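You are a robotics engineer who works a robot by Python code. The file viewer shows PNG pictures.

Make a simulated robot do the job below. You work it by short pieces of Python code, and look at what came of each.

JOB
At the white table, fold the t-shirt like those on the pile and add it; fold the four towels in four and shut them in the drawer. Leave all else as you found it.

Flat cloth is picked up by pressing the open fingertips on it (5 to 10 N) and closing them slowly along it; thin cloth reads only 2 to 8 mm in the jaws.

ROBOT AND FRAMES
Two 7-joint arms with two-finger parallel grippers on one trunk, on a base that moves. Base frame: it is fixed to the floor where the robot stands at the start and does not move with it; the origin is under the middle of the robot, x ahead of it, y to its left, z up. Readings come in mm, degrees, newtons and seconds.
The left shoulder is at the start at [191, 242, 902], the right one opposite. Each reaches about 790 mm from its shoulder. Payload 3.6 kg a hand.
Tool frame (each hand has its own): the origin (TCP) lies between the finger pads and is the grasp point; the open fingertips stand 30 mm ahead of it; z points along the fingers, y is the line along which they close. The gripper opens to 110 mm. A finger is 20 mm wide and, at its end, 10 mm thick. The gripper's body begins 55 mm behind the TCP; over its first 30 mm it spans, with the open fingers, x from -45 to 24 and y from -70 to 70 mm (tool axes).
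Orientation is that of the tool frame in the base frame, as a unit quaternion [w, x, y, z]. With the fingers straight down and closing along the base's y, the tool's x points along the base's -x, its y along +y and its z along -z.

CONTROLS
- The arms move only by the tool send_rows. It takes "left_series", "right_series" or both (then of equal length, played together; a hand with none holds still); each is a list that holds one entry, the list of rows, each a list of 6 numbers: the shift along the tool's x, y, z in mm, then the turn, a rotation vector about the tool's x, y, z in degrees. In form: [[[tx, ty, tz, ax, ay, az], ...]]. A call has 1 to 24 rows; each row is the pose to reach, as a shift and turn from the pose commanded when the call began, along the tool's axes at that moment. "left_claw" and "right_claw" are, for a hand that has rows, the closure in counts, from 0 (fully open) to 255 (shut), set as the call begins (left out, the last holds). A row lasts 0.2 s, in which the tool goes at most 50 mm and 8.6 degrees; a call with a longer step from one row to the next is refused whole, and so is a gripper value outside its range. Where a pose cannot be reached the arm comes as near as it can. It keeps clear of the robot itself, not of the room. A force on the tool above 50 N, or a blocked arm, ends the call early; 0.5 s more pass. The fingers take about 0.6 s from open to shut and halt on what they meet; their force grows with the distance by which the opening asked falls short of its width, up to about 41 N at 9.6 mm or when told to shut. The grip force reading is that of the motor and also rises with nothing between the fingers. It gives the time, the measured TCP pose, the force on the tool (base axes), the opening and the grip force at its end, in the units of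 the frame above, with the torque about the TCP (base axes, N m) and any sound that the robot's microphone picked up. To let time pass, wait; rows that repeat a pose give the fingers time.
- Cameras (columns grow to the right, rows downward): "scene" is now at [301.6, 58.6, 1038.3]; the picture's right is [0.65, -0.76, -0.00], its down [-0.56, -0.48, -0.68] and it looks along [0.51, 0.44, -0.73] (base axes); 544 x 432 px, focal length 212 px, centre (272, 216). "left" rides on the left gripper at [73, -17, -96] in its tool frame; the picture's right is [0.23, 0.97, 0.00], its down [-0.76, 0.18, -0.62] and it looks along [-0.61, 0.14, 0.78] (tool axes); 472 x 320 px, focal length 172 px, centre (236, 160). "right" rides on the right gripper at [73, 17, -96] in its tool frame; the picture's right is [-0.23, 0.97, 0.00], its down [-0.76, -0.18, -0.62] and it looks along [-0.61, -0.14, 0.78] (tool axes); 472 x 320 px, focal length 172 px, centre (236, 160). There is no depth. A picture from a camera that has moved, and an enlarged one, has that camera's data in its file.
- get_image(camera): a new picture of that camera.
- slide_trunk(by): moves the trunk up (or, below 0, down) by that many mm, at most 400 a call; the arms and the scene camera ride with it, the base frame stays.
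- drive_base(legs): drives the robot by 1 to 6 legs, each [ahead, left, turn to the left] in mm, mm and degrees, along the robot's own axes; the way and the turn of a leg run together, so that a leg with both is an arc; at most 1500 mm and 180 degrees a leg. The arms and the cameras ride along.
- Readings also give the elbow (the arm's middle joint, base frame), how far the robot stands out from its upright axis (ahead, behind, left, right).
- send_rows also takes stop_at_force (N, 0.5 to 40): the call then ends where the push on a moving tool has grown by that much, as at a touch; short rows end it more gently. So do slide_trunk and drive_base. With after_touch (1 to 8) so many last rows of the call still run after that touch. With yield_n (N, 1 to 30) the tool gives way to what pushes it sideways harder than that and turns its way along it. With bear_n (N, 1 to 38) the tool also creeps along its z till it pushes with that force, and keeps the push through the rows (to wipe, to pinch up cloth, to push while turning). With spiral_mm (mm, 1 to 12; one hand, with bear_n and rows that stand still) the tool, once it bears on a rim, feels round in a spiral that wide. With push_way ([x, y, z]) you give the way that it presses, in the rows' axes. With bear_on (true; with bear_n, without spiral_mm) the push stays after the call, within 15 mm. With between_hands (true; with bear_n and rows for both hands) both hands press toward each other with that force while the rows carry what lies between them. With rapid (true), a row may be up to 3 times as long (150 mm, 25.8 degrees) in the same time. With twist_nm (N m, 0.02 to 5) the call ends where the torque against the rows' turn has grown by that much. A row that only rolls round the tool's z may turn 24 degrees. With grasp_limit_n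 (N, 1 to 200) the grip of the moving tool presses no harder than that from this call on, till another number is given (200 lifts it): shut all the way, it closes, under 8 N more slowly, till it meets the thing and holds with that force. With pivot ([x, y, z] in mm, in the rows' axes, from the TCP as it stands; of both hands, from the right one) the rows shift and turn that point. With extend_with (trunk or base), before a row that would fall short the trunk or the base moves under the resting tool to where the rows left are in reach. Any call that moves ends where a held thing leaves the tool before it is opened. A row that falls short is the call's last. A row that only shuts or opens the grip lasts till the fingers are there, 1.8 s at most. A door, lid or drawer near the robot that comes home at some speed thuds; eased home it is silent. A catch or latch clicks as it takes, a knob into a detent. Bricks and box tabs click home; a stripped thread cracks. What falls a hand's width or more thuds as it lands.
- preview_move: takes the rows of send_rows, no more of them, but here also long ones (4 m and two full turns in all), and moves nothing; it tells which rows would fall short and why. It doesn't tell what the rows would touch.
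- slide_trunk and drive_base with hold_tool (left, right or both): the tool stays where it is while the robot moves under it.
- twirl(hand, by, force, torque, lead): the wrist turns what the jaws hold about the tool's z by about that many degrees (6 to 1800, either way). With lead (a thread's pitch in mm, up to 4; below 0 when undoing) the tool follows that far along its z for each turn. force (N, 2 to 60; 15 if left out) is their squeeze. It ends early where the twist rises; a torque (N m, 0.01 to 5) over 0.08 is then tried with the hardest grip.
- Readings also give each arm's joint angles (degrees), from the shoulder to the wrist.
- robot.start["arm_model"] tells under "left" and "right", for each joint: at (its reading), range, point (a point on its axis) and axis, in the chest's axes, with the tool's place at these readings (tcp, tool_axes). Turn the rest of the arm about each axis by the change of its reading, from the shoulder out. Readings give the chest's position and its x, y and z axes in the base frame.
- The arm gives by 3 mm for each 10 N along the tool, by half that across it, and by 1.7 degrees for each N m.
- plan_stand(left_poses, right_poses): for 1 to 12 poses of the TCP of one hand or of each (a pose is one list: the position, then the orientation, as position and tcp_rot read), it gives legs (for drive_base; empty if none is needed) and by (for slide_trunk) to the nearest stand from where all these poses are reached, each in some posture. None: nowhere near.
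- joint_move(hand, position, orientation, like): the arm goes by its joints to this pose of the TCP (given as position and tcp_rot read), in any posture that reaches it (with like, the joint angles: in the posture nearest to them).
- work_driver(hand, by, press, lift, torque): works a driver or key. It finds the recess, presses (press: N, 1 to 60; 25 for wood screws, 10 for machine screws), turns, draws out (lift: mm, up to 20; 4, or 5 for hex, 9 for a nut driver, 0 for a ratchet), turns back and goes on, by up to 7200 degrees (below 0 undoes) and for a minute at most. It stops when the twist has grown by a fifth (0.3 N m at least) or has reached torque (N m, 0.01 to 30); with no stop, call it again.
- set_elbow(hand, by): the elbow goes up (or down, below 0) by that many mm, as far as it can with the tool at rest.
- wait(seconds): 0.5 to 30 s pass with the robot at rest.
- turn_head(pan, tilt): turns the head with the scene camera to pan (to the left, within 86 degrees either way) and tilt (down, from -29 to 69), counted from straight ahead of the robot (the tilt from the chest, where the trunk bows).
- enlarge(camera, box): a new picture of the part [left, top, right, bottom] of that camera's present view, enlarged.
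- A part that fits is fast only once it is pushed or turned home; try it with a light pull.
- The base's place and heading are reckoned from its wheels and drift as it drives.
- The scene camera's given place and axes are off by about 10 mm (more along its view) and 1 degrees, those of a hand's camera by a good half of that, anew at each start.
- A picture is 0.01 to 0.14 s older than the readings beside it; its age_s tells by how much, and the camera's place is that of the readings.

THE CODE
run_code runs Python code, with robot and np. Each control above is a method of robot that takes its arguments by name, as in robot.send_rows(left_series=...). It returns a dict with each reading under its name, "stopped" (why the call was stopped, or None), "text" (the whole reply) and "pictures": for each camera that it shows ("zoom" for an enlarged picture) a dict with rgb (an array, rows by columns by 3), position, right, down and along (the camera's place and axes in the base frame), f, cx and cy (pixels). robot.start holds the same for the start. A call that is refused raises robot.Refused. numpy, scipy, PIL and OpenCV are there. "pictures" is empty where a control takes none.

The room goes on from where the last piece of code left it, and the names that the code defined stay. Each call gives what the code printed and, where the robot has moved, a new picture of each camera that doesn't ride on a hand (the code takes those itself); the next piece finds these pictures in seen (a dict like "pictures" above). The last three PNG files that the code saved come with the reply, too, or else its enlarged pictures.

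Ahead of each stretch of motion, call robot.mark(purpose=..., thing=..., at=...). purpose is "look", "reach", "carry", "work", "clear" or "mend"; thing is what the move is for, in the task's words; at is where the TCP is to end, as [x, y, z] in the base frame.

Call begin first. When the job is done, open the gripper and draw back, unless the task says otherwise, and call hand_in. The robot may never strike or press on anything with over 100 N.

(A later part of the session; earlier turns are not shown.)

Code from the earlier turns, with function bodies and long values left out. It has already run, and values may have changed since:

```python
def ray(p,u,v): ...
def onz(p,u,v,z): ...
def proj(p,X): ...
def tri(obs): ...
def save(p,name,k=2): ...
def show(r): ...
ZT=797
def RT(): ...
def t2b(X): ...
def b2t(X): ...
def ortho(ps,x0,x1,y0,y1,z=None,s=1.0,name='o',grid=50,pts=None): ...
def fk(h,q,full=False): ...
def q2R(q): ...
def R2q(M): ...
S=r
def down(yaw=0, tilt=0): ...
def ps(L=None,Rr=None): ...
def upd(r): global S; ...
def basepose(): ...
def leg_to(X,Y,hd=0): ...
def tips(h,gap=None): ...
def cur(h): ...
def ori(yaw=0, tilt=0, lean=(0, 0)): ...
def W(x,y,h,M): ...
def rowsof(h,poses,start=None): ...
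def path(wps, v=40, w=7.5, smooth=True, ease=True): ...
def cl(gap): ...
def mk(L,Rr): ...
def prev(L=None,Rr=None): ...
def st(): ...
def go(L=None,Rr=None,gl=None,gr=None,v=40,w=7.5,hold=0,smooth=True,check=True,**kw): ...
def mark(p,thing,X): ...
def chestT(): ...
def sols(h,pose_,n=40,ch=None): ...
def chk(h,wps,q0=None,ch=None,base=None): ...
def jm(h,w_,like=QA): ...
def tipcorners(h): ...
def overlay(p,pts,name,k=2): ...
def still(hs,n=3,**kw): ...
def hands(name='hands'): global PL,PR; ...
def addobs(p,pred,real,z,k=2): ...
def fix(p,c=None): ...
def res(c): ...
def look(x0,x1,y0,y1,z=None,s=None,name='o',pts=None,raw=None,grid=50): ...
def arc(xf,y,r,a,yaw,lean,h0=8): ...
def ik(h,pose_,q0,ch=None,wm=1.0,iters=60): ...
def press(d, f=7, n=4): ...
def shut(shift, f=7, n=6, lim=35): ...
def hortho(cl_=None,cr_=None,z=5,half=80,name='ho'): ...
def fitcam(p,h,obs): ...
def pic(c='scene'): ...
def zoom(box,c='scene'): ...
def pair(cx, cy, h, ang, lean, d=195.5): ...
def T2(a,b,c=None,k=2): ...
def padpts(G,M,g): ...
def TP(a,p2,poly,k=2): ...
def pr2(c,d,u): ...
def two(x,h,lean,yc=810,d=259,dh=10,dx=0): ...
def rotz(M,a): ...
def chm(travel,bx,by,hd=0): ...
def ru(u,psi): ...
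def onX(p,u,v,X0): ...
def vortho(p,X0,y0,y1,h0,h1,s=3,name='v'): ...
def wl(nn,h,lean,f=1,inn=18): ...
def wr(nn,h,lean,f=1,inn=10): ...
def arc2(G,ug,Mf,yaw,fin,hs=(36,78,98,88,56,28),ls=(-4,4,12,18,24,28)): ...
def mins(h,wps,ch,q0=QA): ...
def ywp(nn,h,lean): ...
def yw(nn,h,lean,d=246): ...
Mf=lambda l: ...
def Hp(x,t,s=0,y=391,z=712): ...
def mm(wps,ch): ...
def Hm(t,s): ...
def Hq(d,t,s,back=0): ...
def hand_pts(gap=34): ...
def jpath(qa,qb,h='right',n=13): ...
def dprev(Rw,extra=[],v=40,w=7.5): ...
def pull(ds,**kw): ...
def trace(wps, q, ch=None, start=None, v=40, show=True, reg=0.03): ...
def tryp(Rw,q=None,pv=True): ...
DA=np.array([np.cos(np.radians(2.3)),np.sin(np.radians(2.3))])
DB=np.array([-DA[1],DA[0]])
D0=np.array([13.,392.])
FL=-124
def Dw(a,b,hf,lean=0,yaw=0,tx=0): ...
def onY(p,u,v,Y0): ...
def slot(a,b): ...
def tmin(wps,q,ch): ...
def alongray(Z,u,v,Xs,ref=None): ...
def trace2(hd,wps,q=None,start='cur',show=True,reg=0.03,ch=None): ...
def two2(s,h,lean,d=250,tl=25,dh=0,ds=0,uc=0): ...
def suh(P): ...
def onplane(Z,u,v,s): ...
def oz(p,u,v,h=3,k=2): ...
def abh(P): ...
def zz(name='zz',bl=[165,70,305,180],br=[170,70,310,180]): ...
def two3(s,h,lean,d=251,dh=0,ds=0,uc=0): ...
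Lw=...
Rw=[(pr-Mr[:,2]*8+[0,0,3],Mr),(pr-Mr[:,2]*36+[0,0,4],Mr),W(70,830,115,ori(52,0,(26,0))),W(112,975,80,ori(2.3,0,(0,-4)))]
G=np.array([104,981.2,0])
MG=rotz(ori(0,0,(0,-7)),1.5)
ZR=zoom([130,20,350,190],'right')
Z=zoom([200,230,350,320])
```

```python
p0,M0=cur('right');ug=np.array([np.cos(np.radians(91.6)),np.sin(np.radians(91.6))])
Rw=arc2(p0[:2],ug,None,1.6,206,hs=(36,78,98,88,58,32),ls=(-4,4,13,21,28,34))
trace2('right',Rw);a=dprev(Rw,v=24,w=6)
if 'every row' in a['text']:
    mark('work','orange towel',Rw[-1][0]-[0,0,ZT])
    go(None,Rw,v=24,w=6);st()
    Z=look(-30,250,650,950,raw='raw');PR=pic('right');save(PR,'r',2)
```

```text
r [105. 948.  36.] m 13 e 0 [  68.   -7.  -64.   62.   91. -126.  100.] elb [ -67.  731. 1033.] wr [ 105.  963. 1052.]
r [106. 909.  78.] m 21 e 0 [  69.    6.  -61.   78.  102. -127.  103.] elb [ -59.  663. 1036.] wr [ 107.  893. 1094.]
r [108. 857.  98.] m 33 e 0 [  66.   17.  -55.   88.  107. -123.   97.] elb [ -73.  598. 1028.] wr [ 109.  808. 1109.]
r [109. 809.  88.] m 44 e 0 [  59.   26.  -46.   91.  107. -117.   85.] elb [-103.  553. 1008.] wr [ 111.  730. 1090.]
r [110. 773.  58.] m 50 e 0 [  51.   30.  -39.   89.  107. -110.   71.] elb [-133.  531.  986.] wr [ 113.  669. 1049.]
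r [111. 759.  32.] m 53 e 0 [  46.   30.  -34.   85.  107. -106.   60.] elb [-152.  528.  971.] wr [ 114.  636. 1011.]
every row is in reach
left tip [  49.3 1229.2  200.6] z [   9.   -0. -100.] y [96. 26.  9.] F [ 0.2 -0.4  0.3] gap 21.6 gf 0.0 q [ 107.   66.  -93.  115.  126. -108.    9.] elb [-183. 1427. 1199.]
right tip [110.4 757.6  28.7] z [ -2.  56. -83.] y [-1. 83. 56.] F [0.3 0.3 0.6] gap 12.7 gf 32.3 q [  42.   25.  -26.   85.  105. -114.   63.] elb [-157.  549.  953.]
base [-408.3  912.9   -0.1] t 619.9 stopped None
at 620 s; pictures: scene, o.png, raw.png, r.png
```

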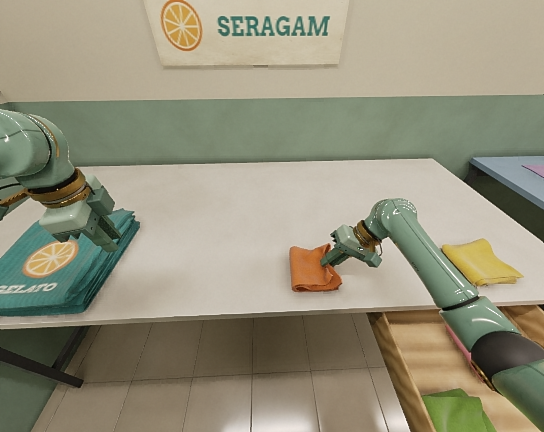

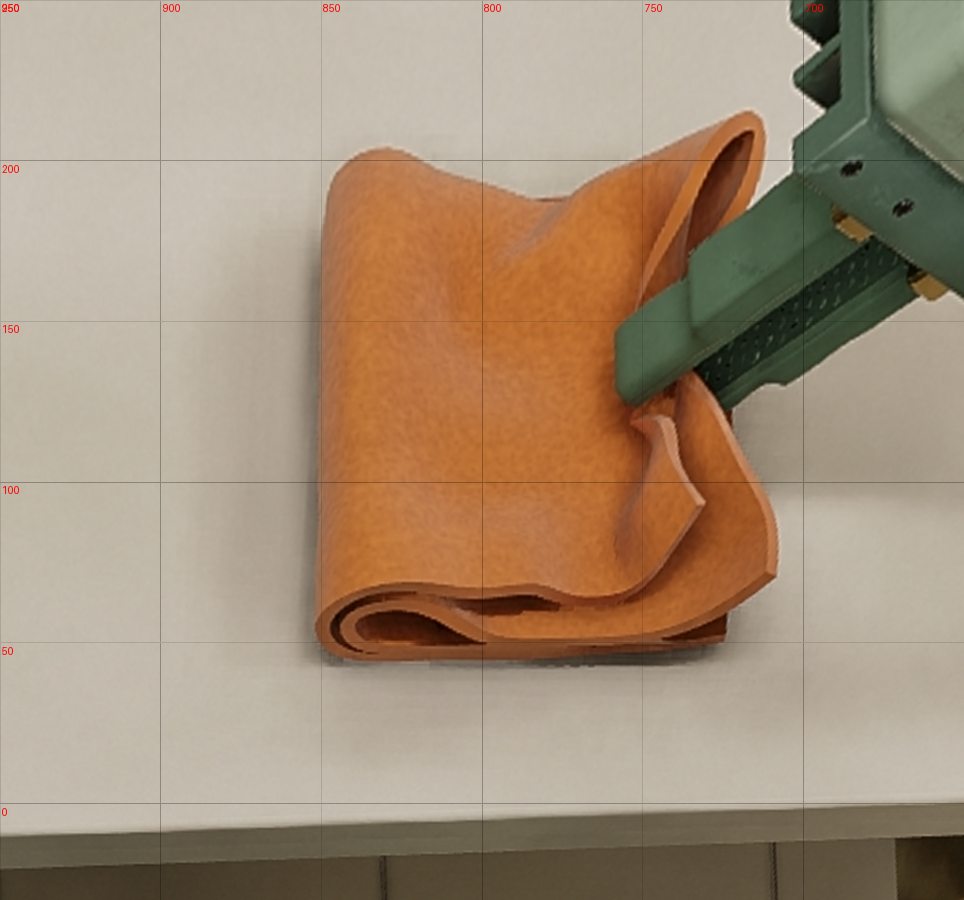

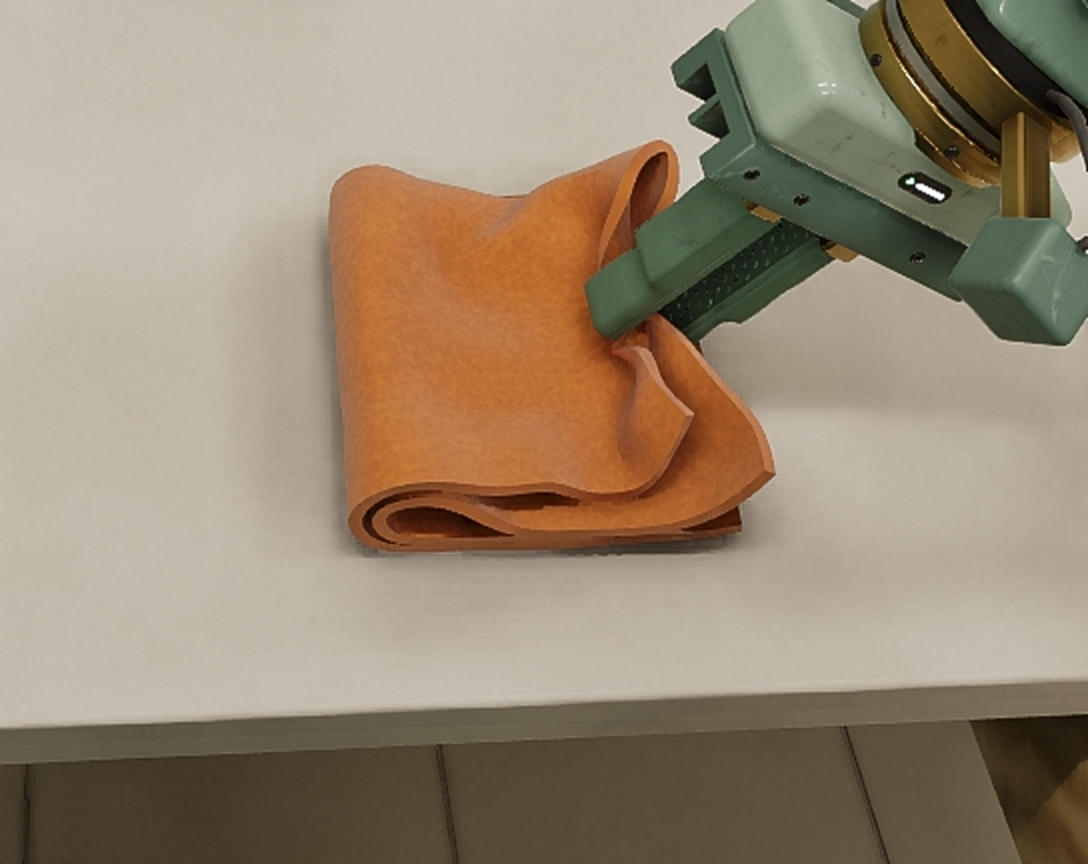

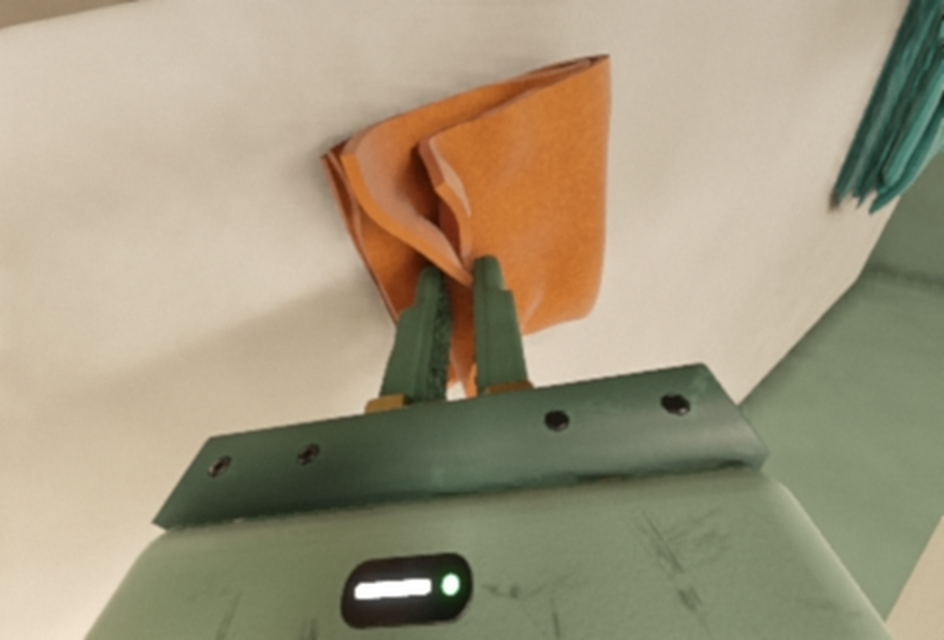

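```python
pr,Mr=cur('right')
Rw=[(pr-Mr[:,2]*8+[0,0,2],Mr),(pr-Mr[:,2]*42+[0,0,4],Mr),W(165,755,85,ori(2,0,(0,14))),W(222,787,62,ori(2,0,(0,0)))]
mark('clear','orange towel',Rw[1][0]-[0,0,ZT])
still(['right'],3,right_claw=cl(32))
go(None,Rw[:2],v=22)
mark('reach','orange towel',Rw[-1][0]-[0,0,ZT])
go(None,Rw[2:],gr=72,v=36);st()
Z=look(-30,250,650,950,raw='raw');hortho(None,(130,787),z=10,half=110)
```

```text
left tip [  49.3 1229.2  200.4] z [   9.   -0. -100.] y [96. 26.  9.] F [ 0.  -0.2  0.1] gap 21.6 gf 0.2 q [ 107.   66.  -93.  115.  126. -108.    9.] elb [-183. 1427. 1200.]
right tip [221.8 787.1  62.3] z [   0.    0. -100.] y [ -4. 100.   0.] F [ 0.4 -0.1  0.4] gap 71.8 gf 0.0 q [  74.    3.  -47.   44.   84. -119.   66.] elb [ -45.  672. 1068.]
base [-408.3  912.9   -0.1] t 624.0 stopped None
at 624 s; pictures: scene, o.png, raw.png, ho.png
```

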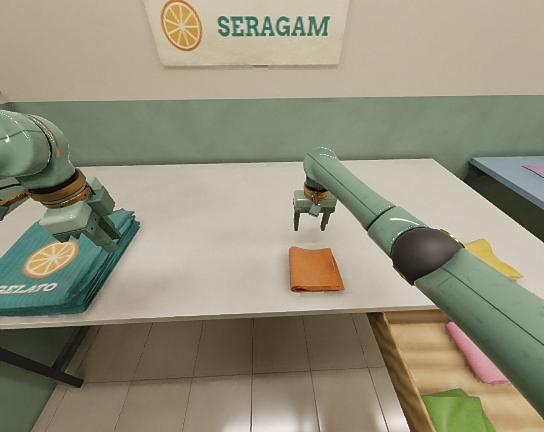

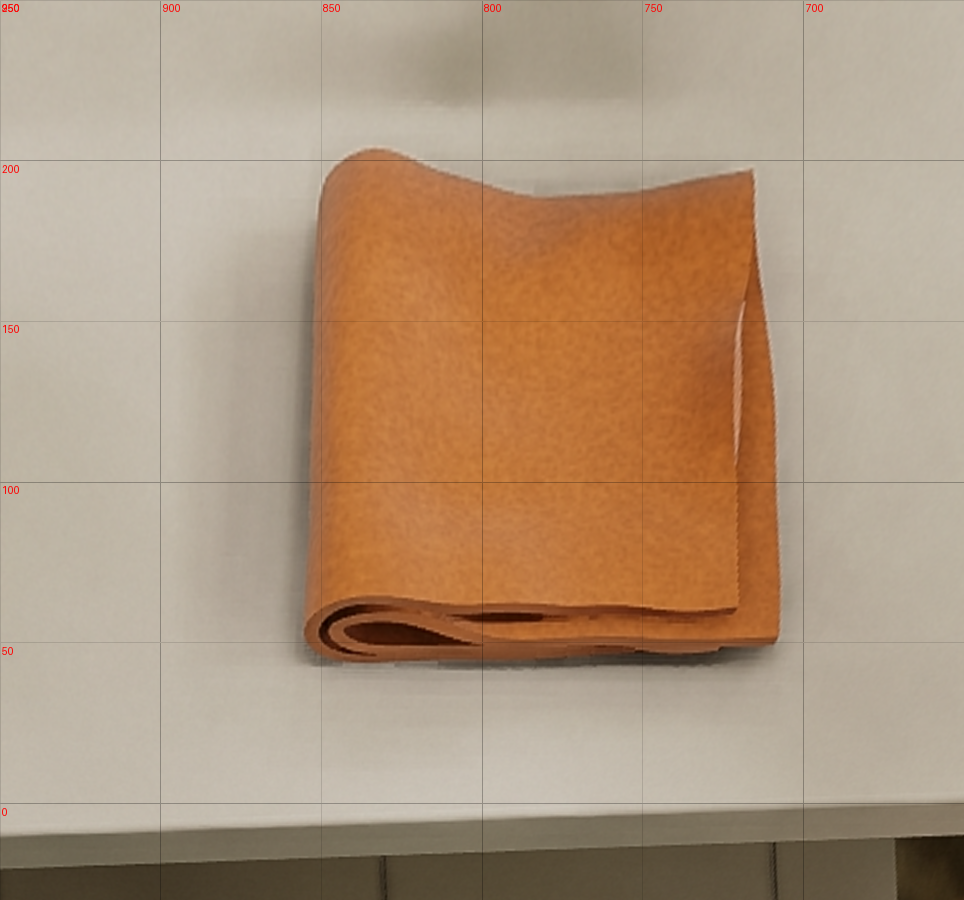

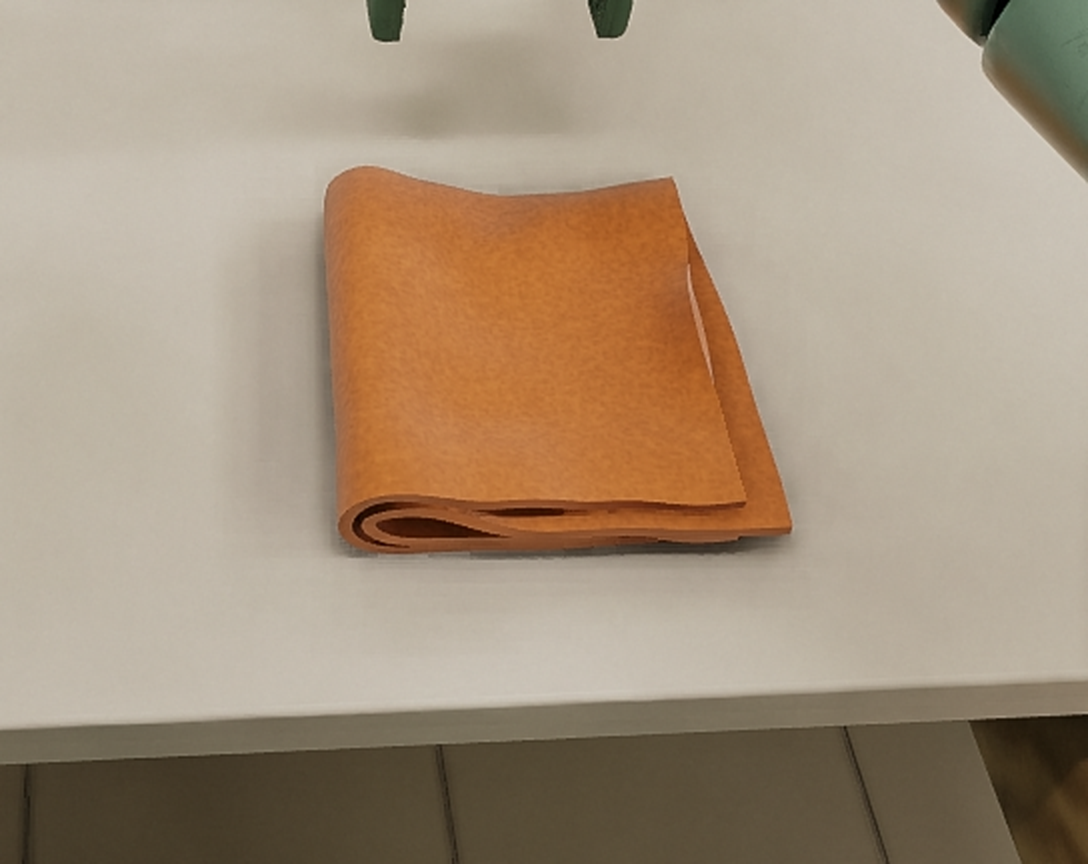

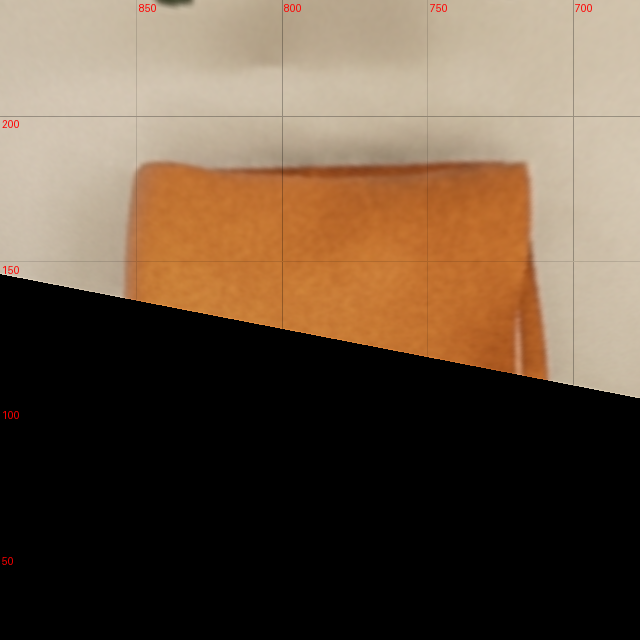

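```python
M2=ori(2,0,(0,0))
push=[W(208,785,30,M2),W(203,785,3.5,M2),W(102,781,3.5,M2)]
def og(lean,yaw=2.3): return rotz(ori(90,0,(lean,0)),yaw)
app=[W(110,781,30,M2),W(95,781,75,ori(20,0,(10,0))),W(0,781,85,ori(65,0,(35,0))),W(-62,778,45,og(58)),W(-8,780,8,og(58))]
car=[W(-5,780,60,og(40)),W(0,760,150,og(10)),W(-40,620,160,og(0)),W(-45,500,140,og(0))]
def Da(a,b,hf,lean): return W(*(D0+DA*a+DB*b),FL+hf,og(lean))
lay=[Da(-35,112,140,0),Da(-35,112,100,3),Da(-65,112,82,12),Da(-105,112,50,26),Da(-135,112,25,38),Da(-100,112,24,38)]
q,_=trace2('right',push+app+car)
print('a-sweep');trace2('right',lay,q=q,start=car[-1])
print('b-sweep');trace2('right',[Dw(-90,185,200,0),Dw(-80,185,100,3),Dw(-78,150,80,14),Dw(-78,110,50,28),Dw(-78,78,25,38)],q=q,start=car[-2])
```

```text
r [208. 785.  30.] m 27 e 0 [  70.    5.  -49.   47.   82. -116.   66.] elb [ -54.  662. 1045.] wr [ 208.  785. 1047.]
r [203. 785.   4.] m 28 e 0 [  68.    5.  -50.   46.   80. -111.   63.] elb [ -59.  663. 1035.] wr [ 203.  785. 1021.]
r [102. 781.   4.] m 32 e 0 [  56.   21.  -55.   86.   93. -125.   90.] elb [-105.  581.  988.] wr [ 102.  781. 1021.]
r [110. 781.  30.] m 37 e 0 [  60.   21.  -56.   86.   98. -127.   93.] elb [ -93.  579. 1005.] wr [ 110.  781. 1047.]
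r [ 95. 781.  75.] m 36 e 0 [  62.   27.  -59.  103.   97. -128.   85.] elb [ -98.  547. 1018.] wr [  57.  781. 1089.]
r [  0. 781.  85.] m 5 e 0 [  57.   39.  -77.  139.   68. -128.   65.] elb [-138.  497. 1010.] wr [-126.  781. 1062.]
r [-62. 778.  45.] m 1 e 0 [  52.   39. -112.  141.   19. -131.   56.] elb [-169.  493.  983.] wr [-248.  770.  959.]
r [ -8. 780.   8.] m 7 e 0 [  59.   38. -113.  129.   16. -115.   54.] elb [-144.  499. 1002.] wr [-194.  772.  922.]
r [ -5. 780.  60.] m 5 e 0 [  69.   41.  -99.  139.   52. -116.   45.] elb [-120.  487. 1047.] wr [-146.  774. 1026.]
r [  0. 760. 150.] m 4 e 0 [  91.   44.  -85.  129.  112. -112.   28.] elb [ -94.  475. 1150.] wr [ -38.  758. 1164.]
r [-40. 620. 160.] m 12 e 0 [  91.   70.  -82.  131.  126. -113.    5.] elb [-208.  385. 1165.] wr [ -40.  620. 1177.]
r [-45. 500. 140.] m 14 e 0 [  86.   88.  -81.  123.  121. -105.  -24.] elb [-297.  359. 1174.] wr [ -45.  500. 1157.]
a-sweep
r [-26. 503.  16.] m 22 e 0 [ 73.  79. -89. 113.  99. -82. -33.] elb [-260.  369. 1141.] wr [ -27.  503. 1033.]
r [-26. 503. -24.] m 32 e 0 [ 68.  78. -91. 110.  89. -72. -34.] elb [-257.  371. 1129.] wr [-38. 502. 993.]
r [-56. 501. -42.] m 26 e 0 [ 61.  84. -94. 118.  68. -56. -29.] elb [-292.  362. 1140.] wr [-102.  499.  970.]
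r [-96. 500. -74.] m 22 e 0 [  48.   88. -100.  122.   16.  -38.    3.] elb [-317.  359. 1144.] wr [-193.  496.  921.]
r [-126.  498.  -99.] m 23 e 0 [  36.   84. -104.  117.  -29.  -46.   45.] elb [-319.  362. 1123.] wr [-262.  493.  871.]
r [ -91.  500. -100.] m 28 e 0 [  39.   82. -101.  115.  -22.  -42.   38.] elb [-309.  365. 1116.] wr [-227.  494.  870.]
b-sweep
r [-84. 573.  76.] m 9 e 0 [ 84.  83. -94. 135. 103. -94.  79.] elb [-273.  364. 1159.] wr [ -84.  573. 1093.]
r [-74. 574. -24.] m 11 e 0 [ 71.  76. -99. 123.  86. -74.  70.] elb [-249.  374. 1127.] wr [-74. 562. 993.]
r [-71. 539. -44.] m 25 e 0 [ 67.  81. -97. 111.  99. -58.  41.] elb [-273.  367. 1134.] wr [-69. 486. 967.]
r [-69. 499. -74.] m 31 e 0 [ 58.  79. -94.  90. 133. -55.   0.] elb [-272.  370. 1118.] wr [-65. 396. 917.]
r [-68. 467. -99.] m 6 e 0 [ 48.  71. -86.  67. 158. -70. -19.] elb [-256.  384. 1080.] wr [-63. 332. 871.]
at 624 s; pictures: none, as the robot has not moved
```

```python
app=[W(112,781,28,M2),W(100,781,62,ori(25,0,(14,0))),W(30,781,62,ori(68,0,(40,0))),W(-42,779,50,og(58)),W(-42,779,6,og(60)),W(-7,780,7,og(60))]
trace2('right',push+app)
PP=path({'right':push+app},60,12)['right'];print(len(PP));prev(None,PP[:24]);print(S['stands out'])
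```

```text
r [208. 785.  30.] m 27 e 0 [  70.    5.  -49.   47.   82. -116.   66.] elb [ -54.  662. 1045.] wr [ 208.  785. 1047.]
r [203. 785.   4.] m 28 e 0 [  68.    5.  -50.   46.   80. -111.   63.] elb [ -59.  663. 1035.] wr [ 203.  785. 1021.]
r [102. 781.   4.] m 32 e 0 [  56.   21.  -55.   86.   93. -125.   90.] elb [-105.  581.  988.] wr [ 102.  781. 1021.]
r [112. 781.  28.] m 37 e 0 [  60.   21.  -56.   85.   97. -127.   92.] elb [ -93.  581. 1004.] wr [ 112.  781. 1045.]
r [100. 781.  62.] m 37 e 0 [  59.   28.  -58.  105.   88. -124.   77.] elb [-108.  546. 1005.] wr [  47.  781. 1072.]
r [ 30. 781.  62.] m 11 e 0 [  53.   39.  -78.  133.   51. -117.   53.] elb [-151.  496.  997.] wr [-111.  781. 1028.]
r [-42. 779.  50.] m 4 e 0 [  48.   41. -103.  140.   15. -123.   46.] elb [-183.  486.  978.] wr [-228.  771.  964.]
r [-42. 779.   6.] m 8 e 0 [  47.   40. -108.  131.    6. -117.   50.] elb [-186.  492.  971.] wr [-232.  771.  913.]
r [ -7. 780.   7.] m 14 e 0 [  51.   39. -106.  128.    9. -111.   47.] elb [-169.  493.  983.] wr [-197.  772.  914.]
15
every row is in reach
[690.0, 300.0, 580.0, 320.0]
at 624 s; pictures: scene
```

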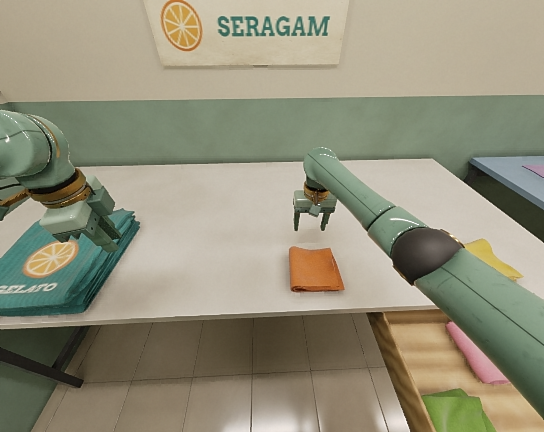

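```python
mark('carry','orange towel',push[-1][0]-[0,0,ZT])
go(None,push[:2],v=28)
print(S['right_wrist_force'])
go(None,[W(150,783,3.5,M2),W(104,781,3.5,M2)],v=16);st()
Z=look(-100,200,650,950,raw='raw');PR=pic('right');save(PR,'r',2)
```

```text
[0.5, 0.0, 0.6]
left tip [  49.2 1229.2  200.5] z [   9.   -0. -100.] y [96. 26.  9.] F [ 0.1 -0.2  0.1] gap 21.6 gf 0.1 q [ 107.   66.  -93.  115.  126. -108.    9.] elb [-184. 1428. 1200.]
right tip [104.  782.2   4.7] z [  -0.   -0. -100.] y [ -3. 100.  -0.] F [0.8 0.2 0.5] gap 71.8 gf 0.0 q [  54.   19.  -51.   85.   92. -128.   91.] elb [-109.  591.  980.]
base [-408.3  912.9   -0.1] t 627.0 stopped None
at 627 s; pictures: scene, o.png, raw.png, r.png
```

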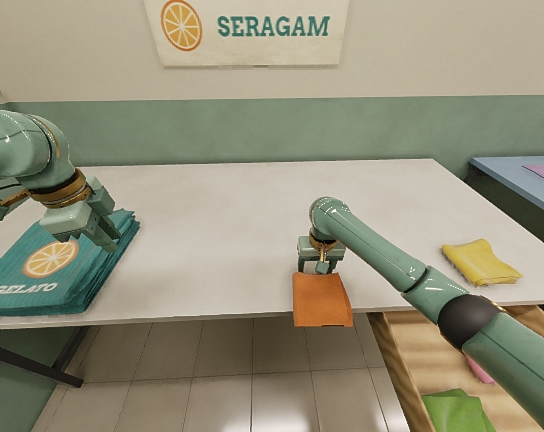

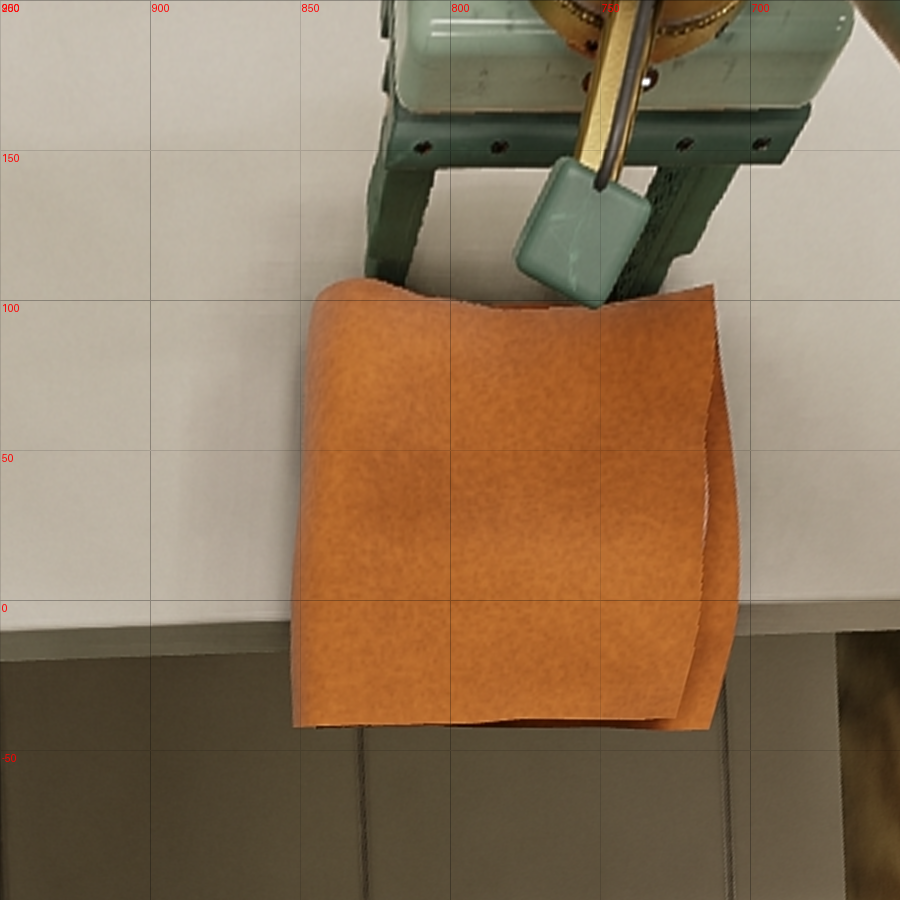

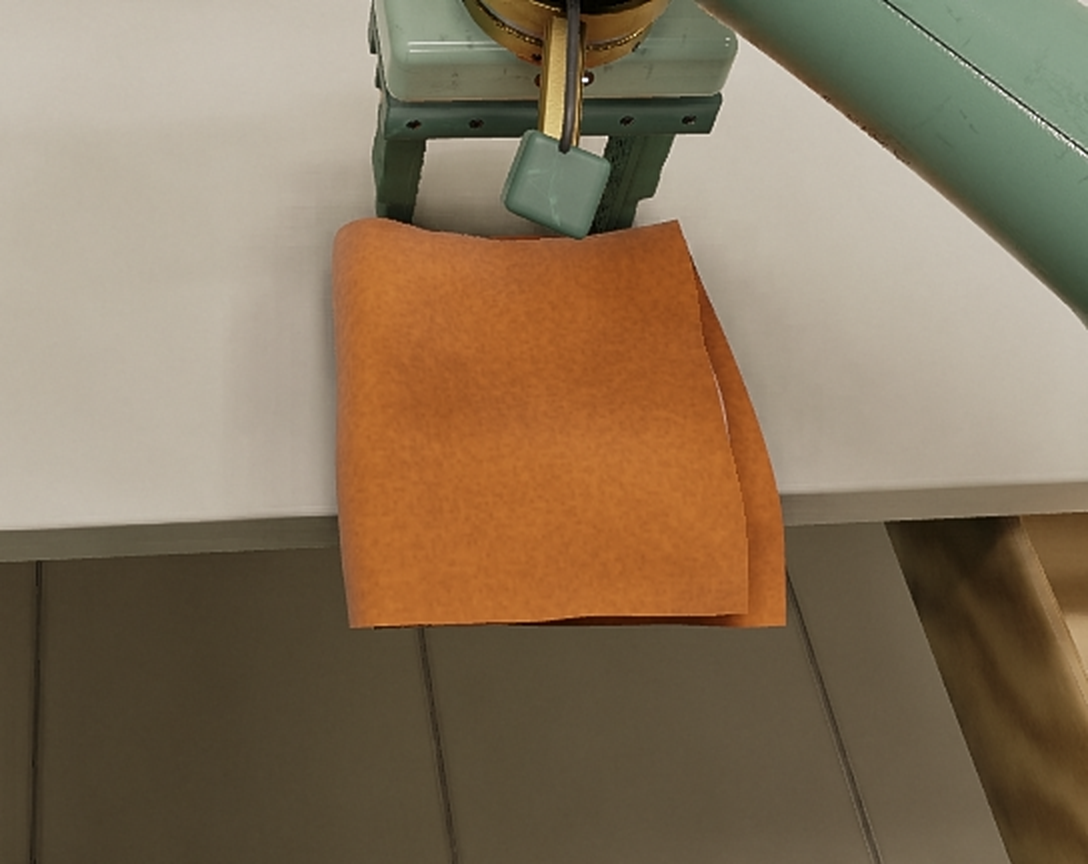

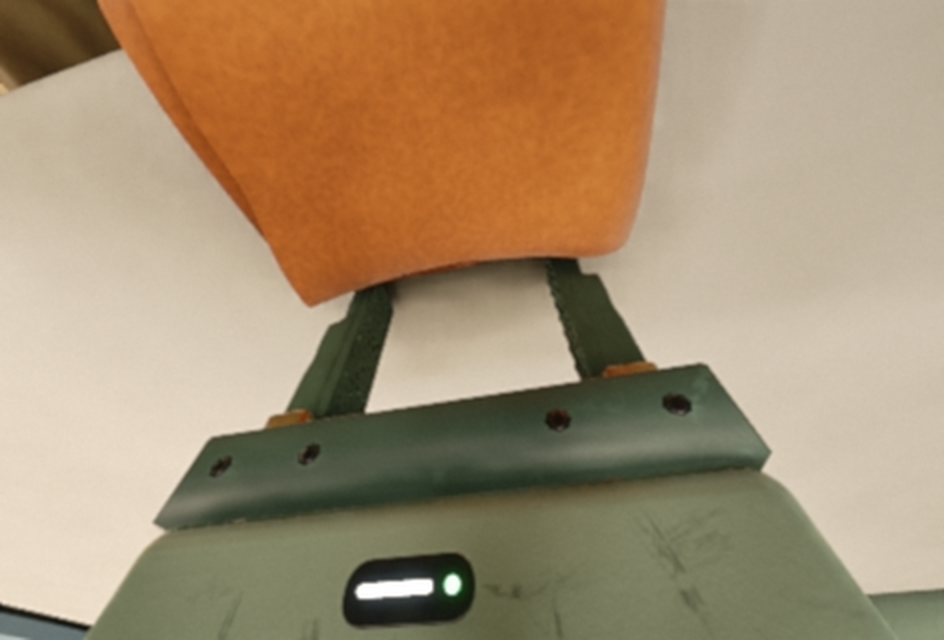

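```python
app=[W(116,781,26,M2),W(104,781,66,ori(25,0,(14,0))),W(30,779,68,ori(68,0,(40,0))),W(-36,776,48,og(58)),W(-50,775,20,og(61))]
a=dprev(app,v=36,w=8)
if 'every row' in a['text']:
    mark('reach','orange towel',app[-1][0]-[0,0,ZT])
    go(None,app,gr=62,v=36,w=8);st()
    PR=pic('right');save(PR,'r',2);ZR=zoom([120,40,320,200],'right');save(ZR,'zr',2)
```

```text
every row is in reach
left tip [  49.2 1229.1  200.6] z [   9.   -0. -100.] y [96. 26.  9.] F [ 0.3 -0.1  0. ] gap 21.6 gf 0.0 q [ 107.   66.  -93.  115.  126. -108.    9.] elb [-183. 1427. 1200.]
right tip [-49.7 774.   20.5] z [ 87.   4. -49.] y [-49.  -2. -87.] F [0.8 0.5 0.1] gap 63.7 gf 0.1 q [  38.   42. -100.  134.   -0. -114.   41.] elb [-220.  480.  960.]
base [-408.3  912.9   -0.1] t 631.1 stopped None
at 631 s; pictures: scene, r.png, zr.png
```

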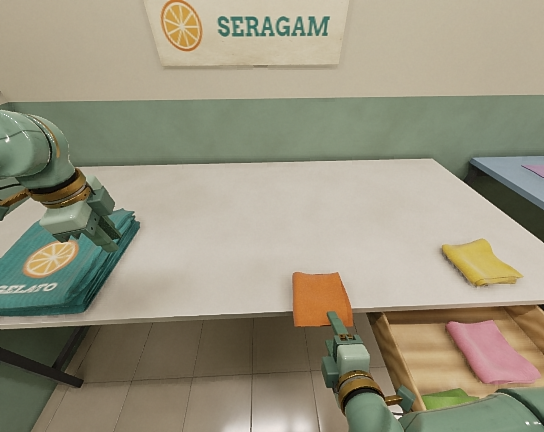

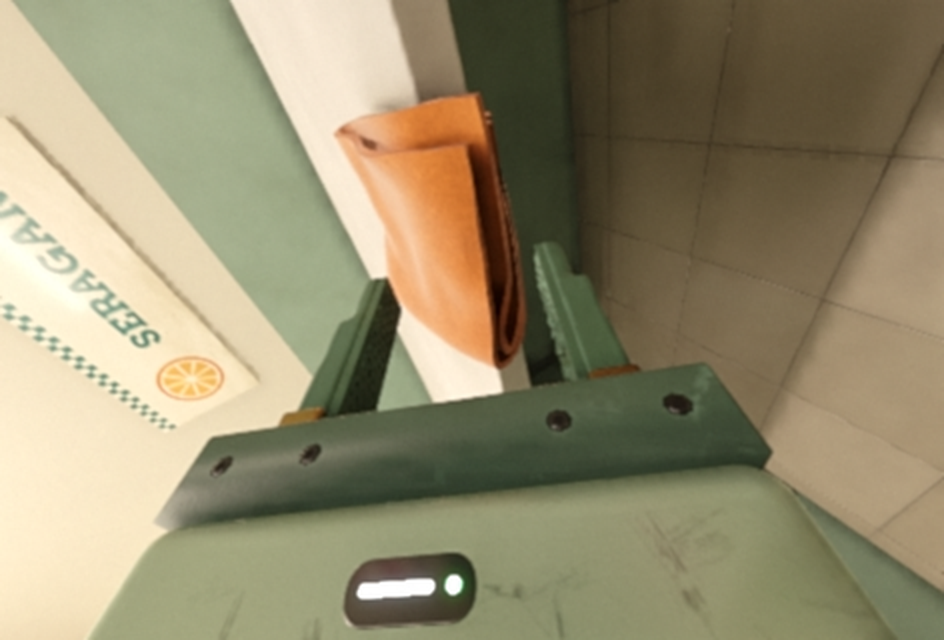

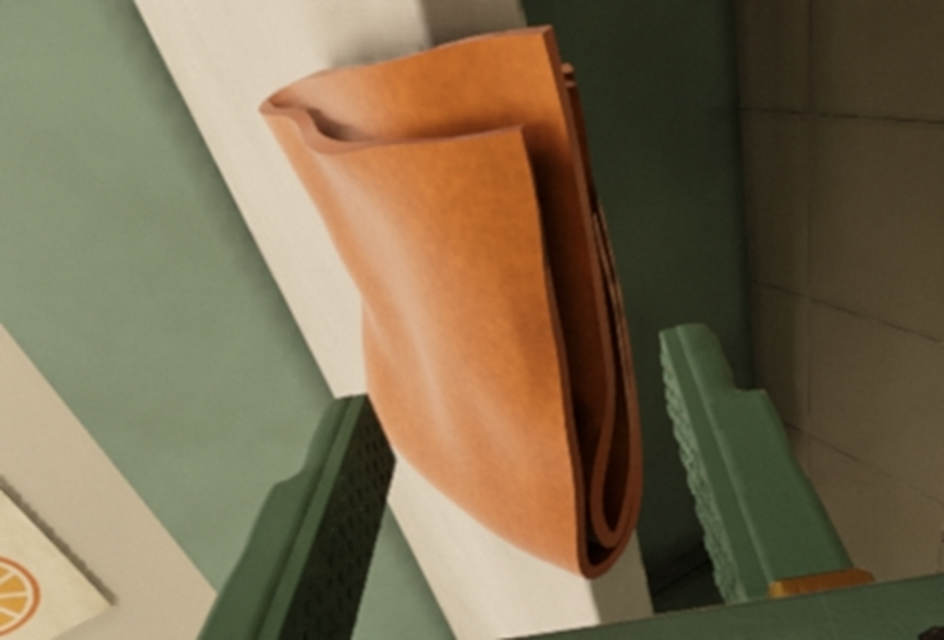

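```python
print('top corner',*T2((Z,748,612),(ZR,521,127)))
print('2nd corner',*T2((Z,785,626),(ZR,548,28)))
def onYp(p,u,v,Y):
    o=b2t(p['position'])-[0,0,ZT];r=RT().T@ray(p,u/2,v/2);return o+r*(Y-o[1])/r[1]
print('low corner',onYp(ZR,574,66,720),'low mid',onYp(ZR,622,320,775),onYp(ZR,636,400,800),'top mid',onYp(ZR,555,330,775),'fold',onYp(ZR,595,578,852))
print('table edge',oz(ZR,418,0,0),oz(ZR,428,40,0),oz(ZR,592,590,0),oz(ZR,598,625,0))
print(b2t(ZR['position'])-[0,0,ZT])
print('edge tri',onYp(ZR,418,0,690),onYp(ZR,418,0,700),onYp(ZR,418,0,710))
```

```text
top corner [-37.9 723.8   0.3] [0.2 0.2]
2nd corner [-38.7 709.4  -9.1] [0.1 0.1]
low corner [-22.8 720.  -22.7] low mid [-36.8 775.  -17.2] [-37.1 800.  -17.9] top mid [-27.1 775.   -2.9] fold [-41.2 852.    8. ]
table edge [  0.2 702.2   0. ] [  0.6 709.8   0. ] [-17.7 886.1   0. ] [-15.4 909.8   0. ]
[-172.6  689.7   65.2]
edge tri [-168.7  690.    63.7] [-30.1 700.   11.4] [108.6 710.  -40.9]
at 631 s; pictures: none, as the robot has not moved
```

```python
Mg=og(67)
Rw=[W(-52,777,2,og(65)),W(-38,778,-3,Mg),W(-11,778,-2,Mg)]
a=dprev(Rw,[W(-8,778,6,Mg)],v=22)
if 'every row' in a['text']:
    mark('reach','orange towel',[-8,778,6])
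    go(None,Rw,v=22,w=6);st()
    ZR=zoom([120,40,320,200],'right');save(ZR,'zr',2)
```

```text
every row is in reach
left tip [  49.  1229.1  200.8] z [   9.   -0. -100.] y [96. 26.  9.] F [-0.1 -0.2  0.2] gap 21.6 gf 0.0 q [ 107.   66.  -93.  115.  126. -108.    9.] elb [-183. 1427. 1199.]
right tip [-11.7 778.6  -2.2] z [ 92.   4. -39.] y [-39.  -1. -92.] F [0.2 0.1 0.4] gap 63.7 gf 0.1 q [  42.   40. -103.  123.   -8. -107.   45.] elb [-201.  492.  960.]
base [-408.3  912.9   -0.1] t 632.3 stopped None
at 632 s; pictures: scene, zr.png
```

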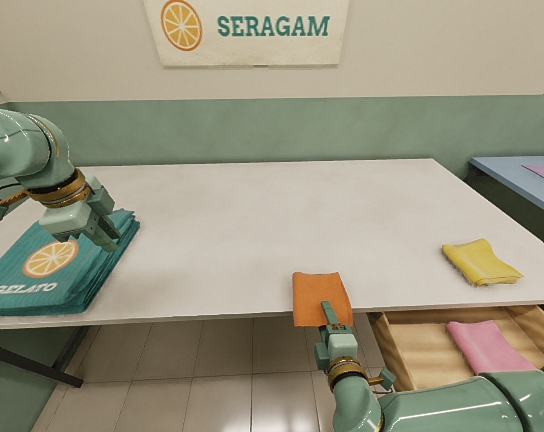

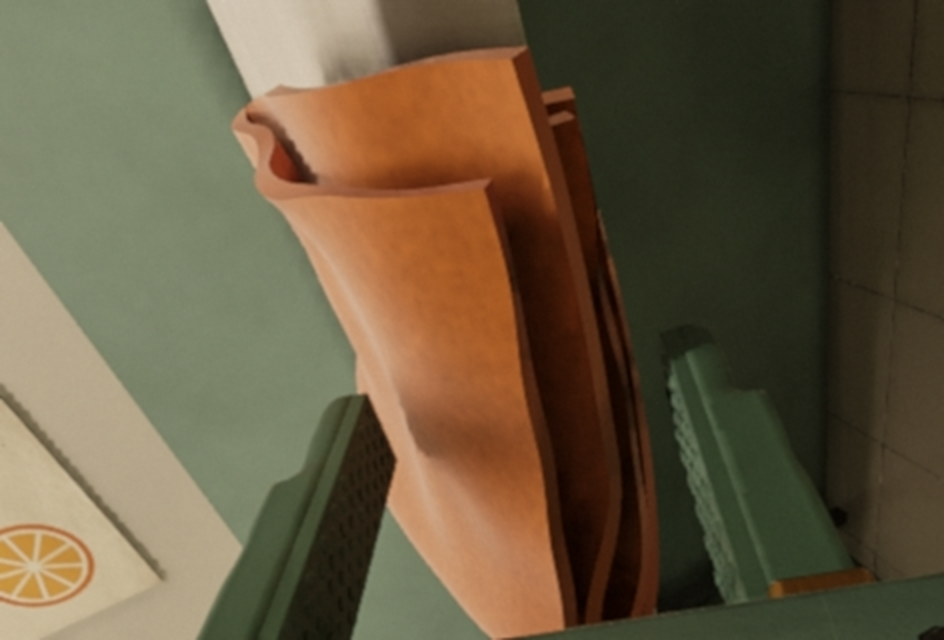

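```python
Pq=[W(-10,778,2,Mg),W(-8,778,6,Mg),W(-6,778,9,Mg)]+[W(-6,778,9,Mg)]*3
upd(robot.send_rows(right_series=[rowsof('right',Pq)],right_claw=255,grasp_limit_n=35));st()
ZR=zoom([120,40,320,200],'right');save(ZR,'zr',2)
Z=zoom([270,250,390,350]);save(Z,'z',2)
```

```text
left tip [  48.8 1229.1  200.7] z [   9.   -0. -100.] y [96. 26.  9.] F [-0.1 -0.2  0.2] gap 21.6 gf 0.0 q [ 107.   66.  -93.  115.  126. -108.    9.] elb [-183. 1427. 1199.]
right tip [ -7.  778.    9.9] z [ 92.   3. -40.] y [-40.  -2. -92.] F [-1.9 -0.3  1.4] gap 17.0 gf 20.9 q [  43.   40. -101.  125.   -5. -108.   43.] elb [-199.  490.  962.]
base [-408.4  912.9   -0.1] t 634.0 stopped None
at 634 s; pictures: scene, zr.png, z.png
```

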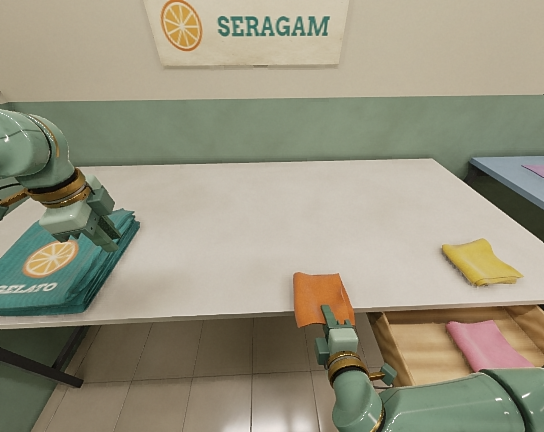

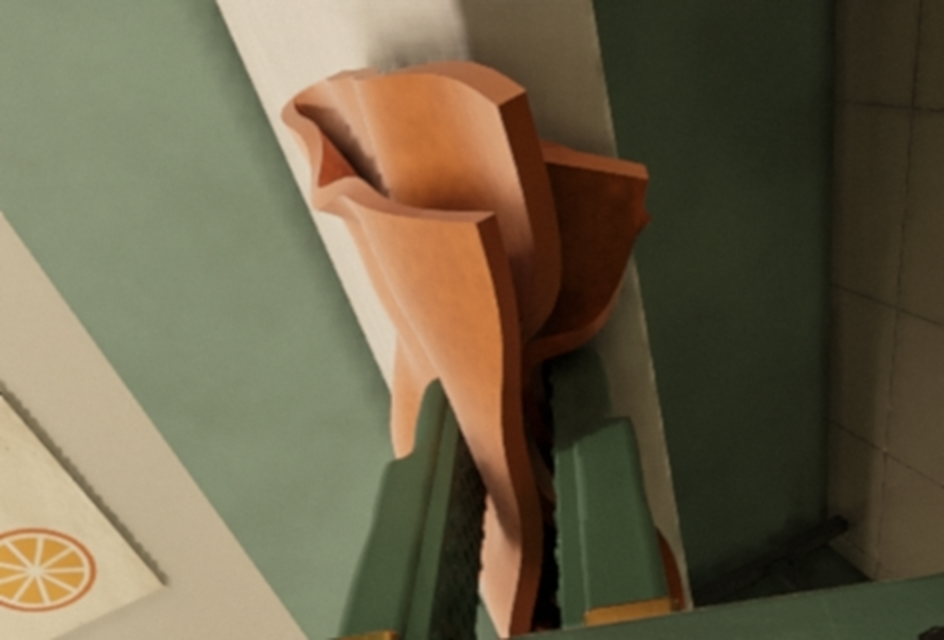

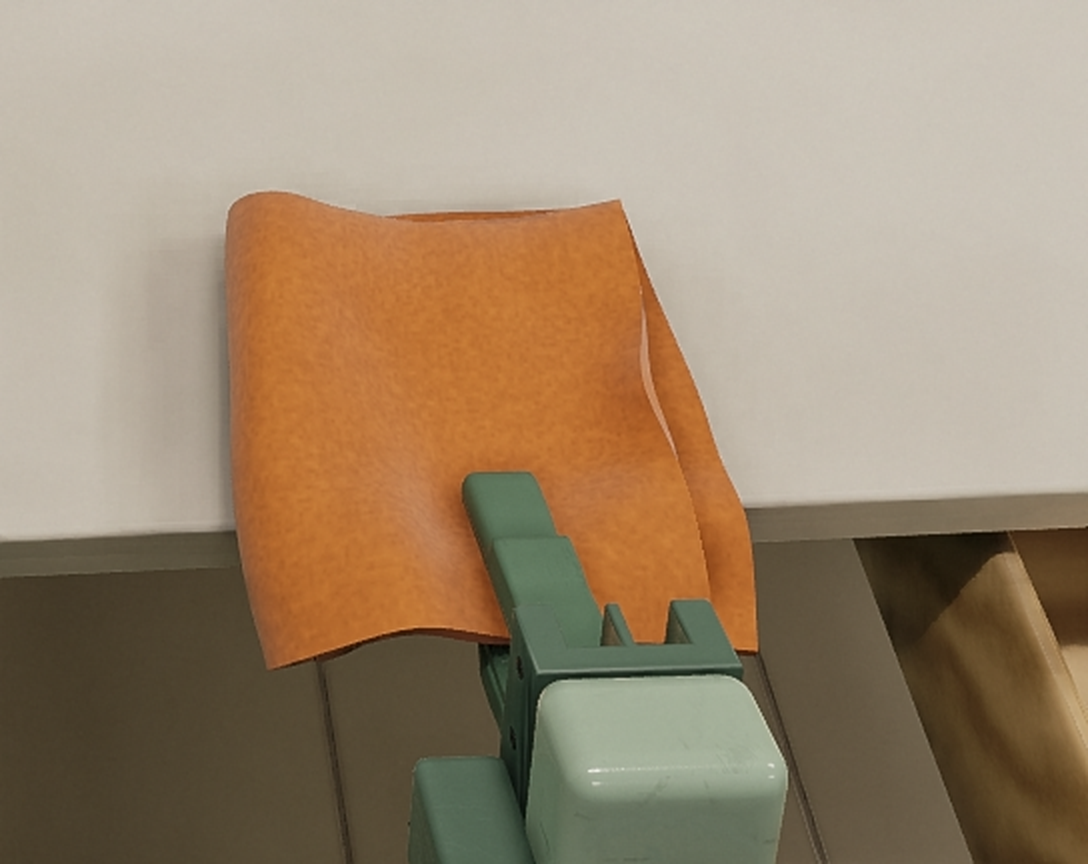

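```python
Rw=[W(-4,778,34,og(60)),W(6,775,90,og(36)),W(20,765,150,og(8))]
a=dprev(Rw,v=28,w=7)
if 'every row' in a['text']:
    mark('carry','orange towel',Rw[-1][0]-[0,0,ZT])
    go(None,Rw,v=28,w=7);st()
    ZR=zoom([120,20,340,200],'right');save(ZR,'zr',2)
    Z=zoom([270,210,410,340]);save(Z,'z',2)
```

```text
every row is in reach
left tip [  49.2 1229.1  200.5] z [   9.   -0. -100.] y [96. 26.  9.] F [-0.2 -0.   0.2] gap 21.6 gf 0.0 q [ 107.   66.  -93.  115.  126. -108.    9.] elb [-183. 1427. 1199.]
right tip [ 21.5 764.6 149.7] z [ 15.   1. -99.] y [-99.  -4. -15.] F [0.9 0.3 0.1] gap 11.5 gf 33.4 q [  76.   39.  -67.  123.  119. -131.   32.] elb [ -93.  495. 1089.]
base [-408.3  912.9   -0.1] t 636.5 stopped None
at 637 s; pictures: scene, zr.png, z.png
```

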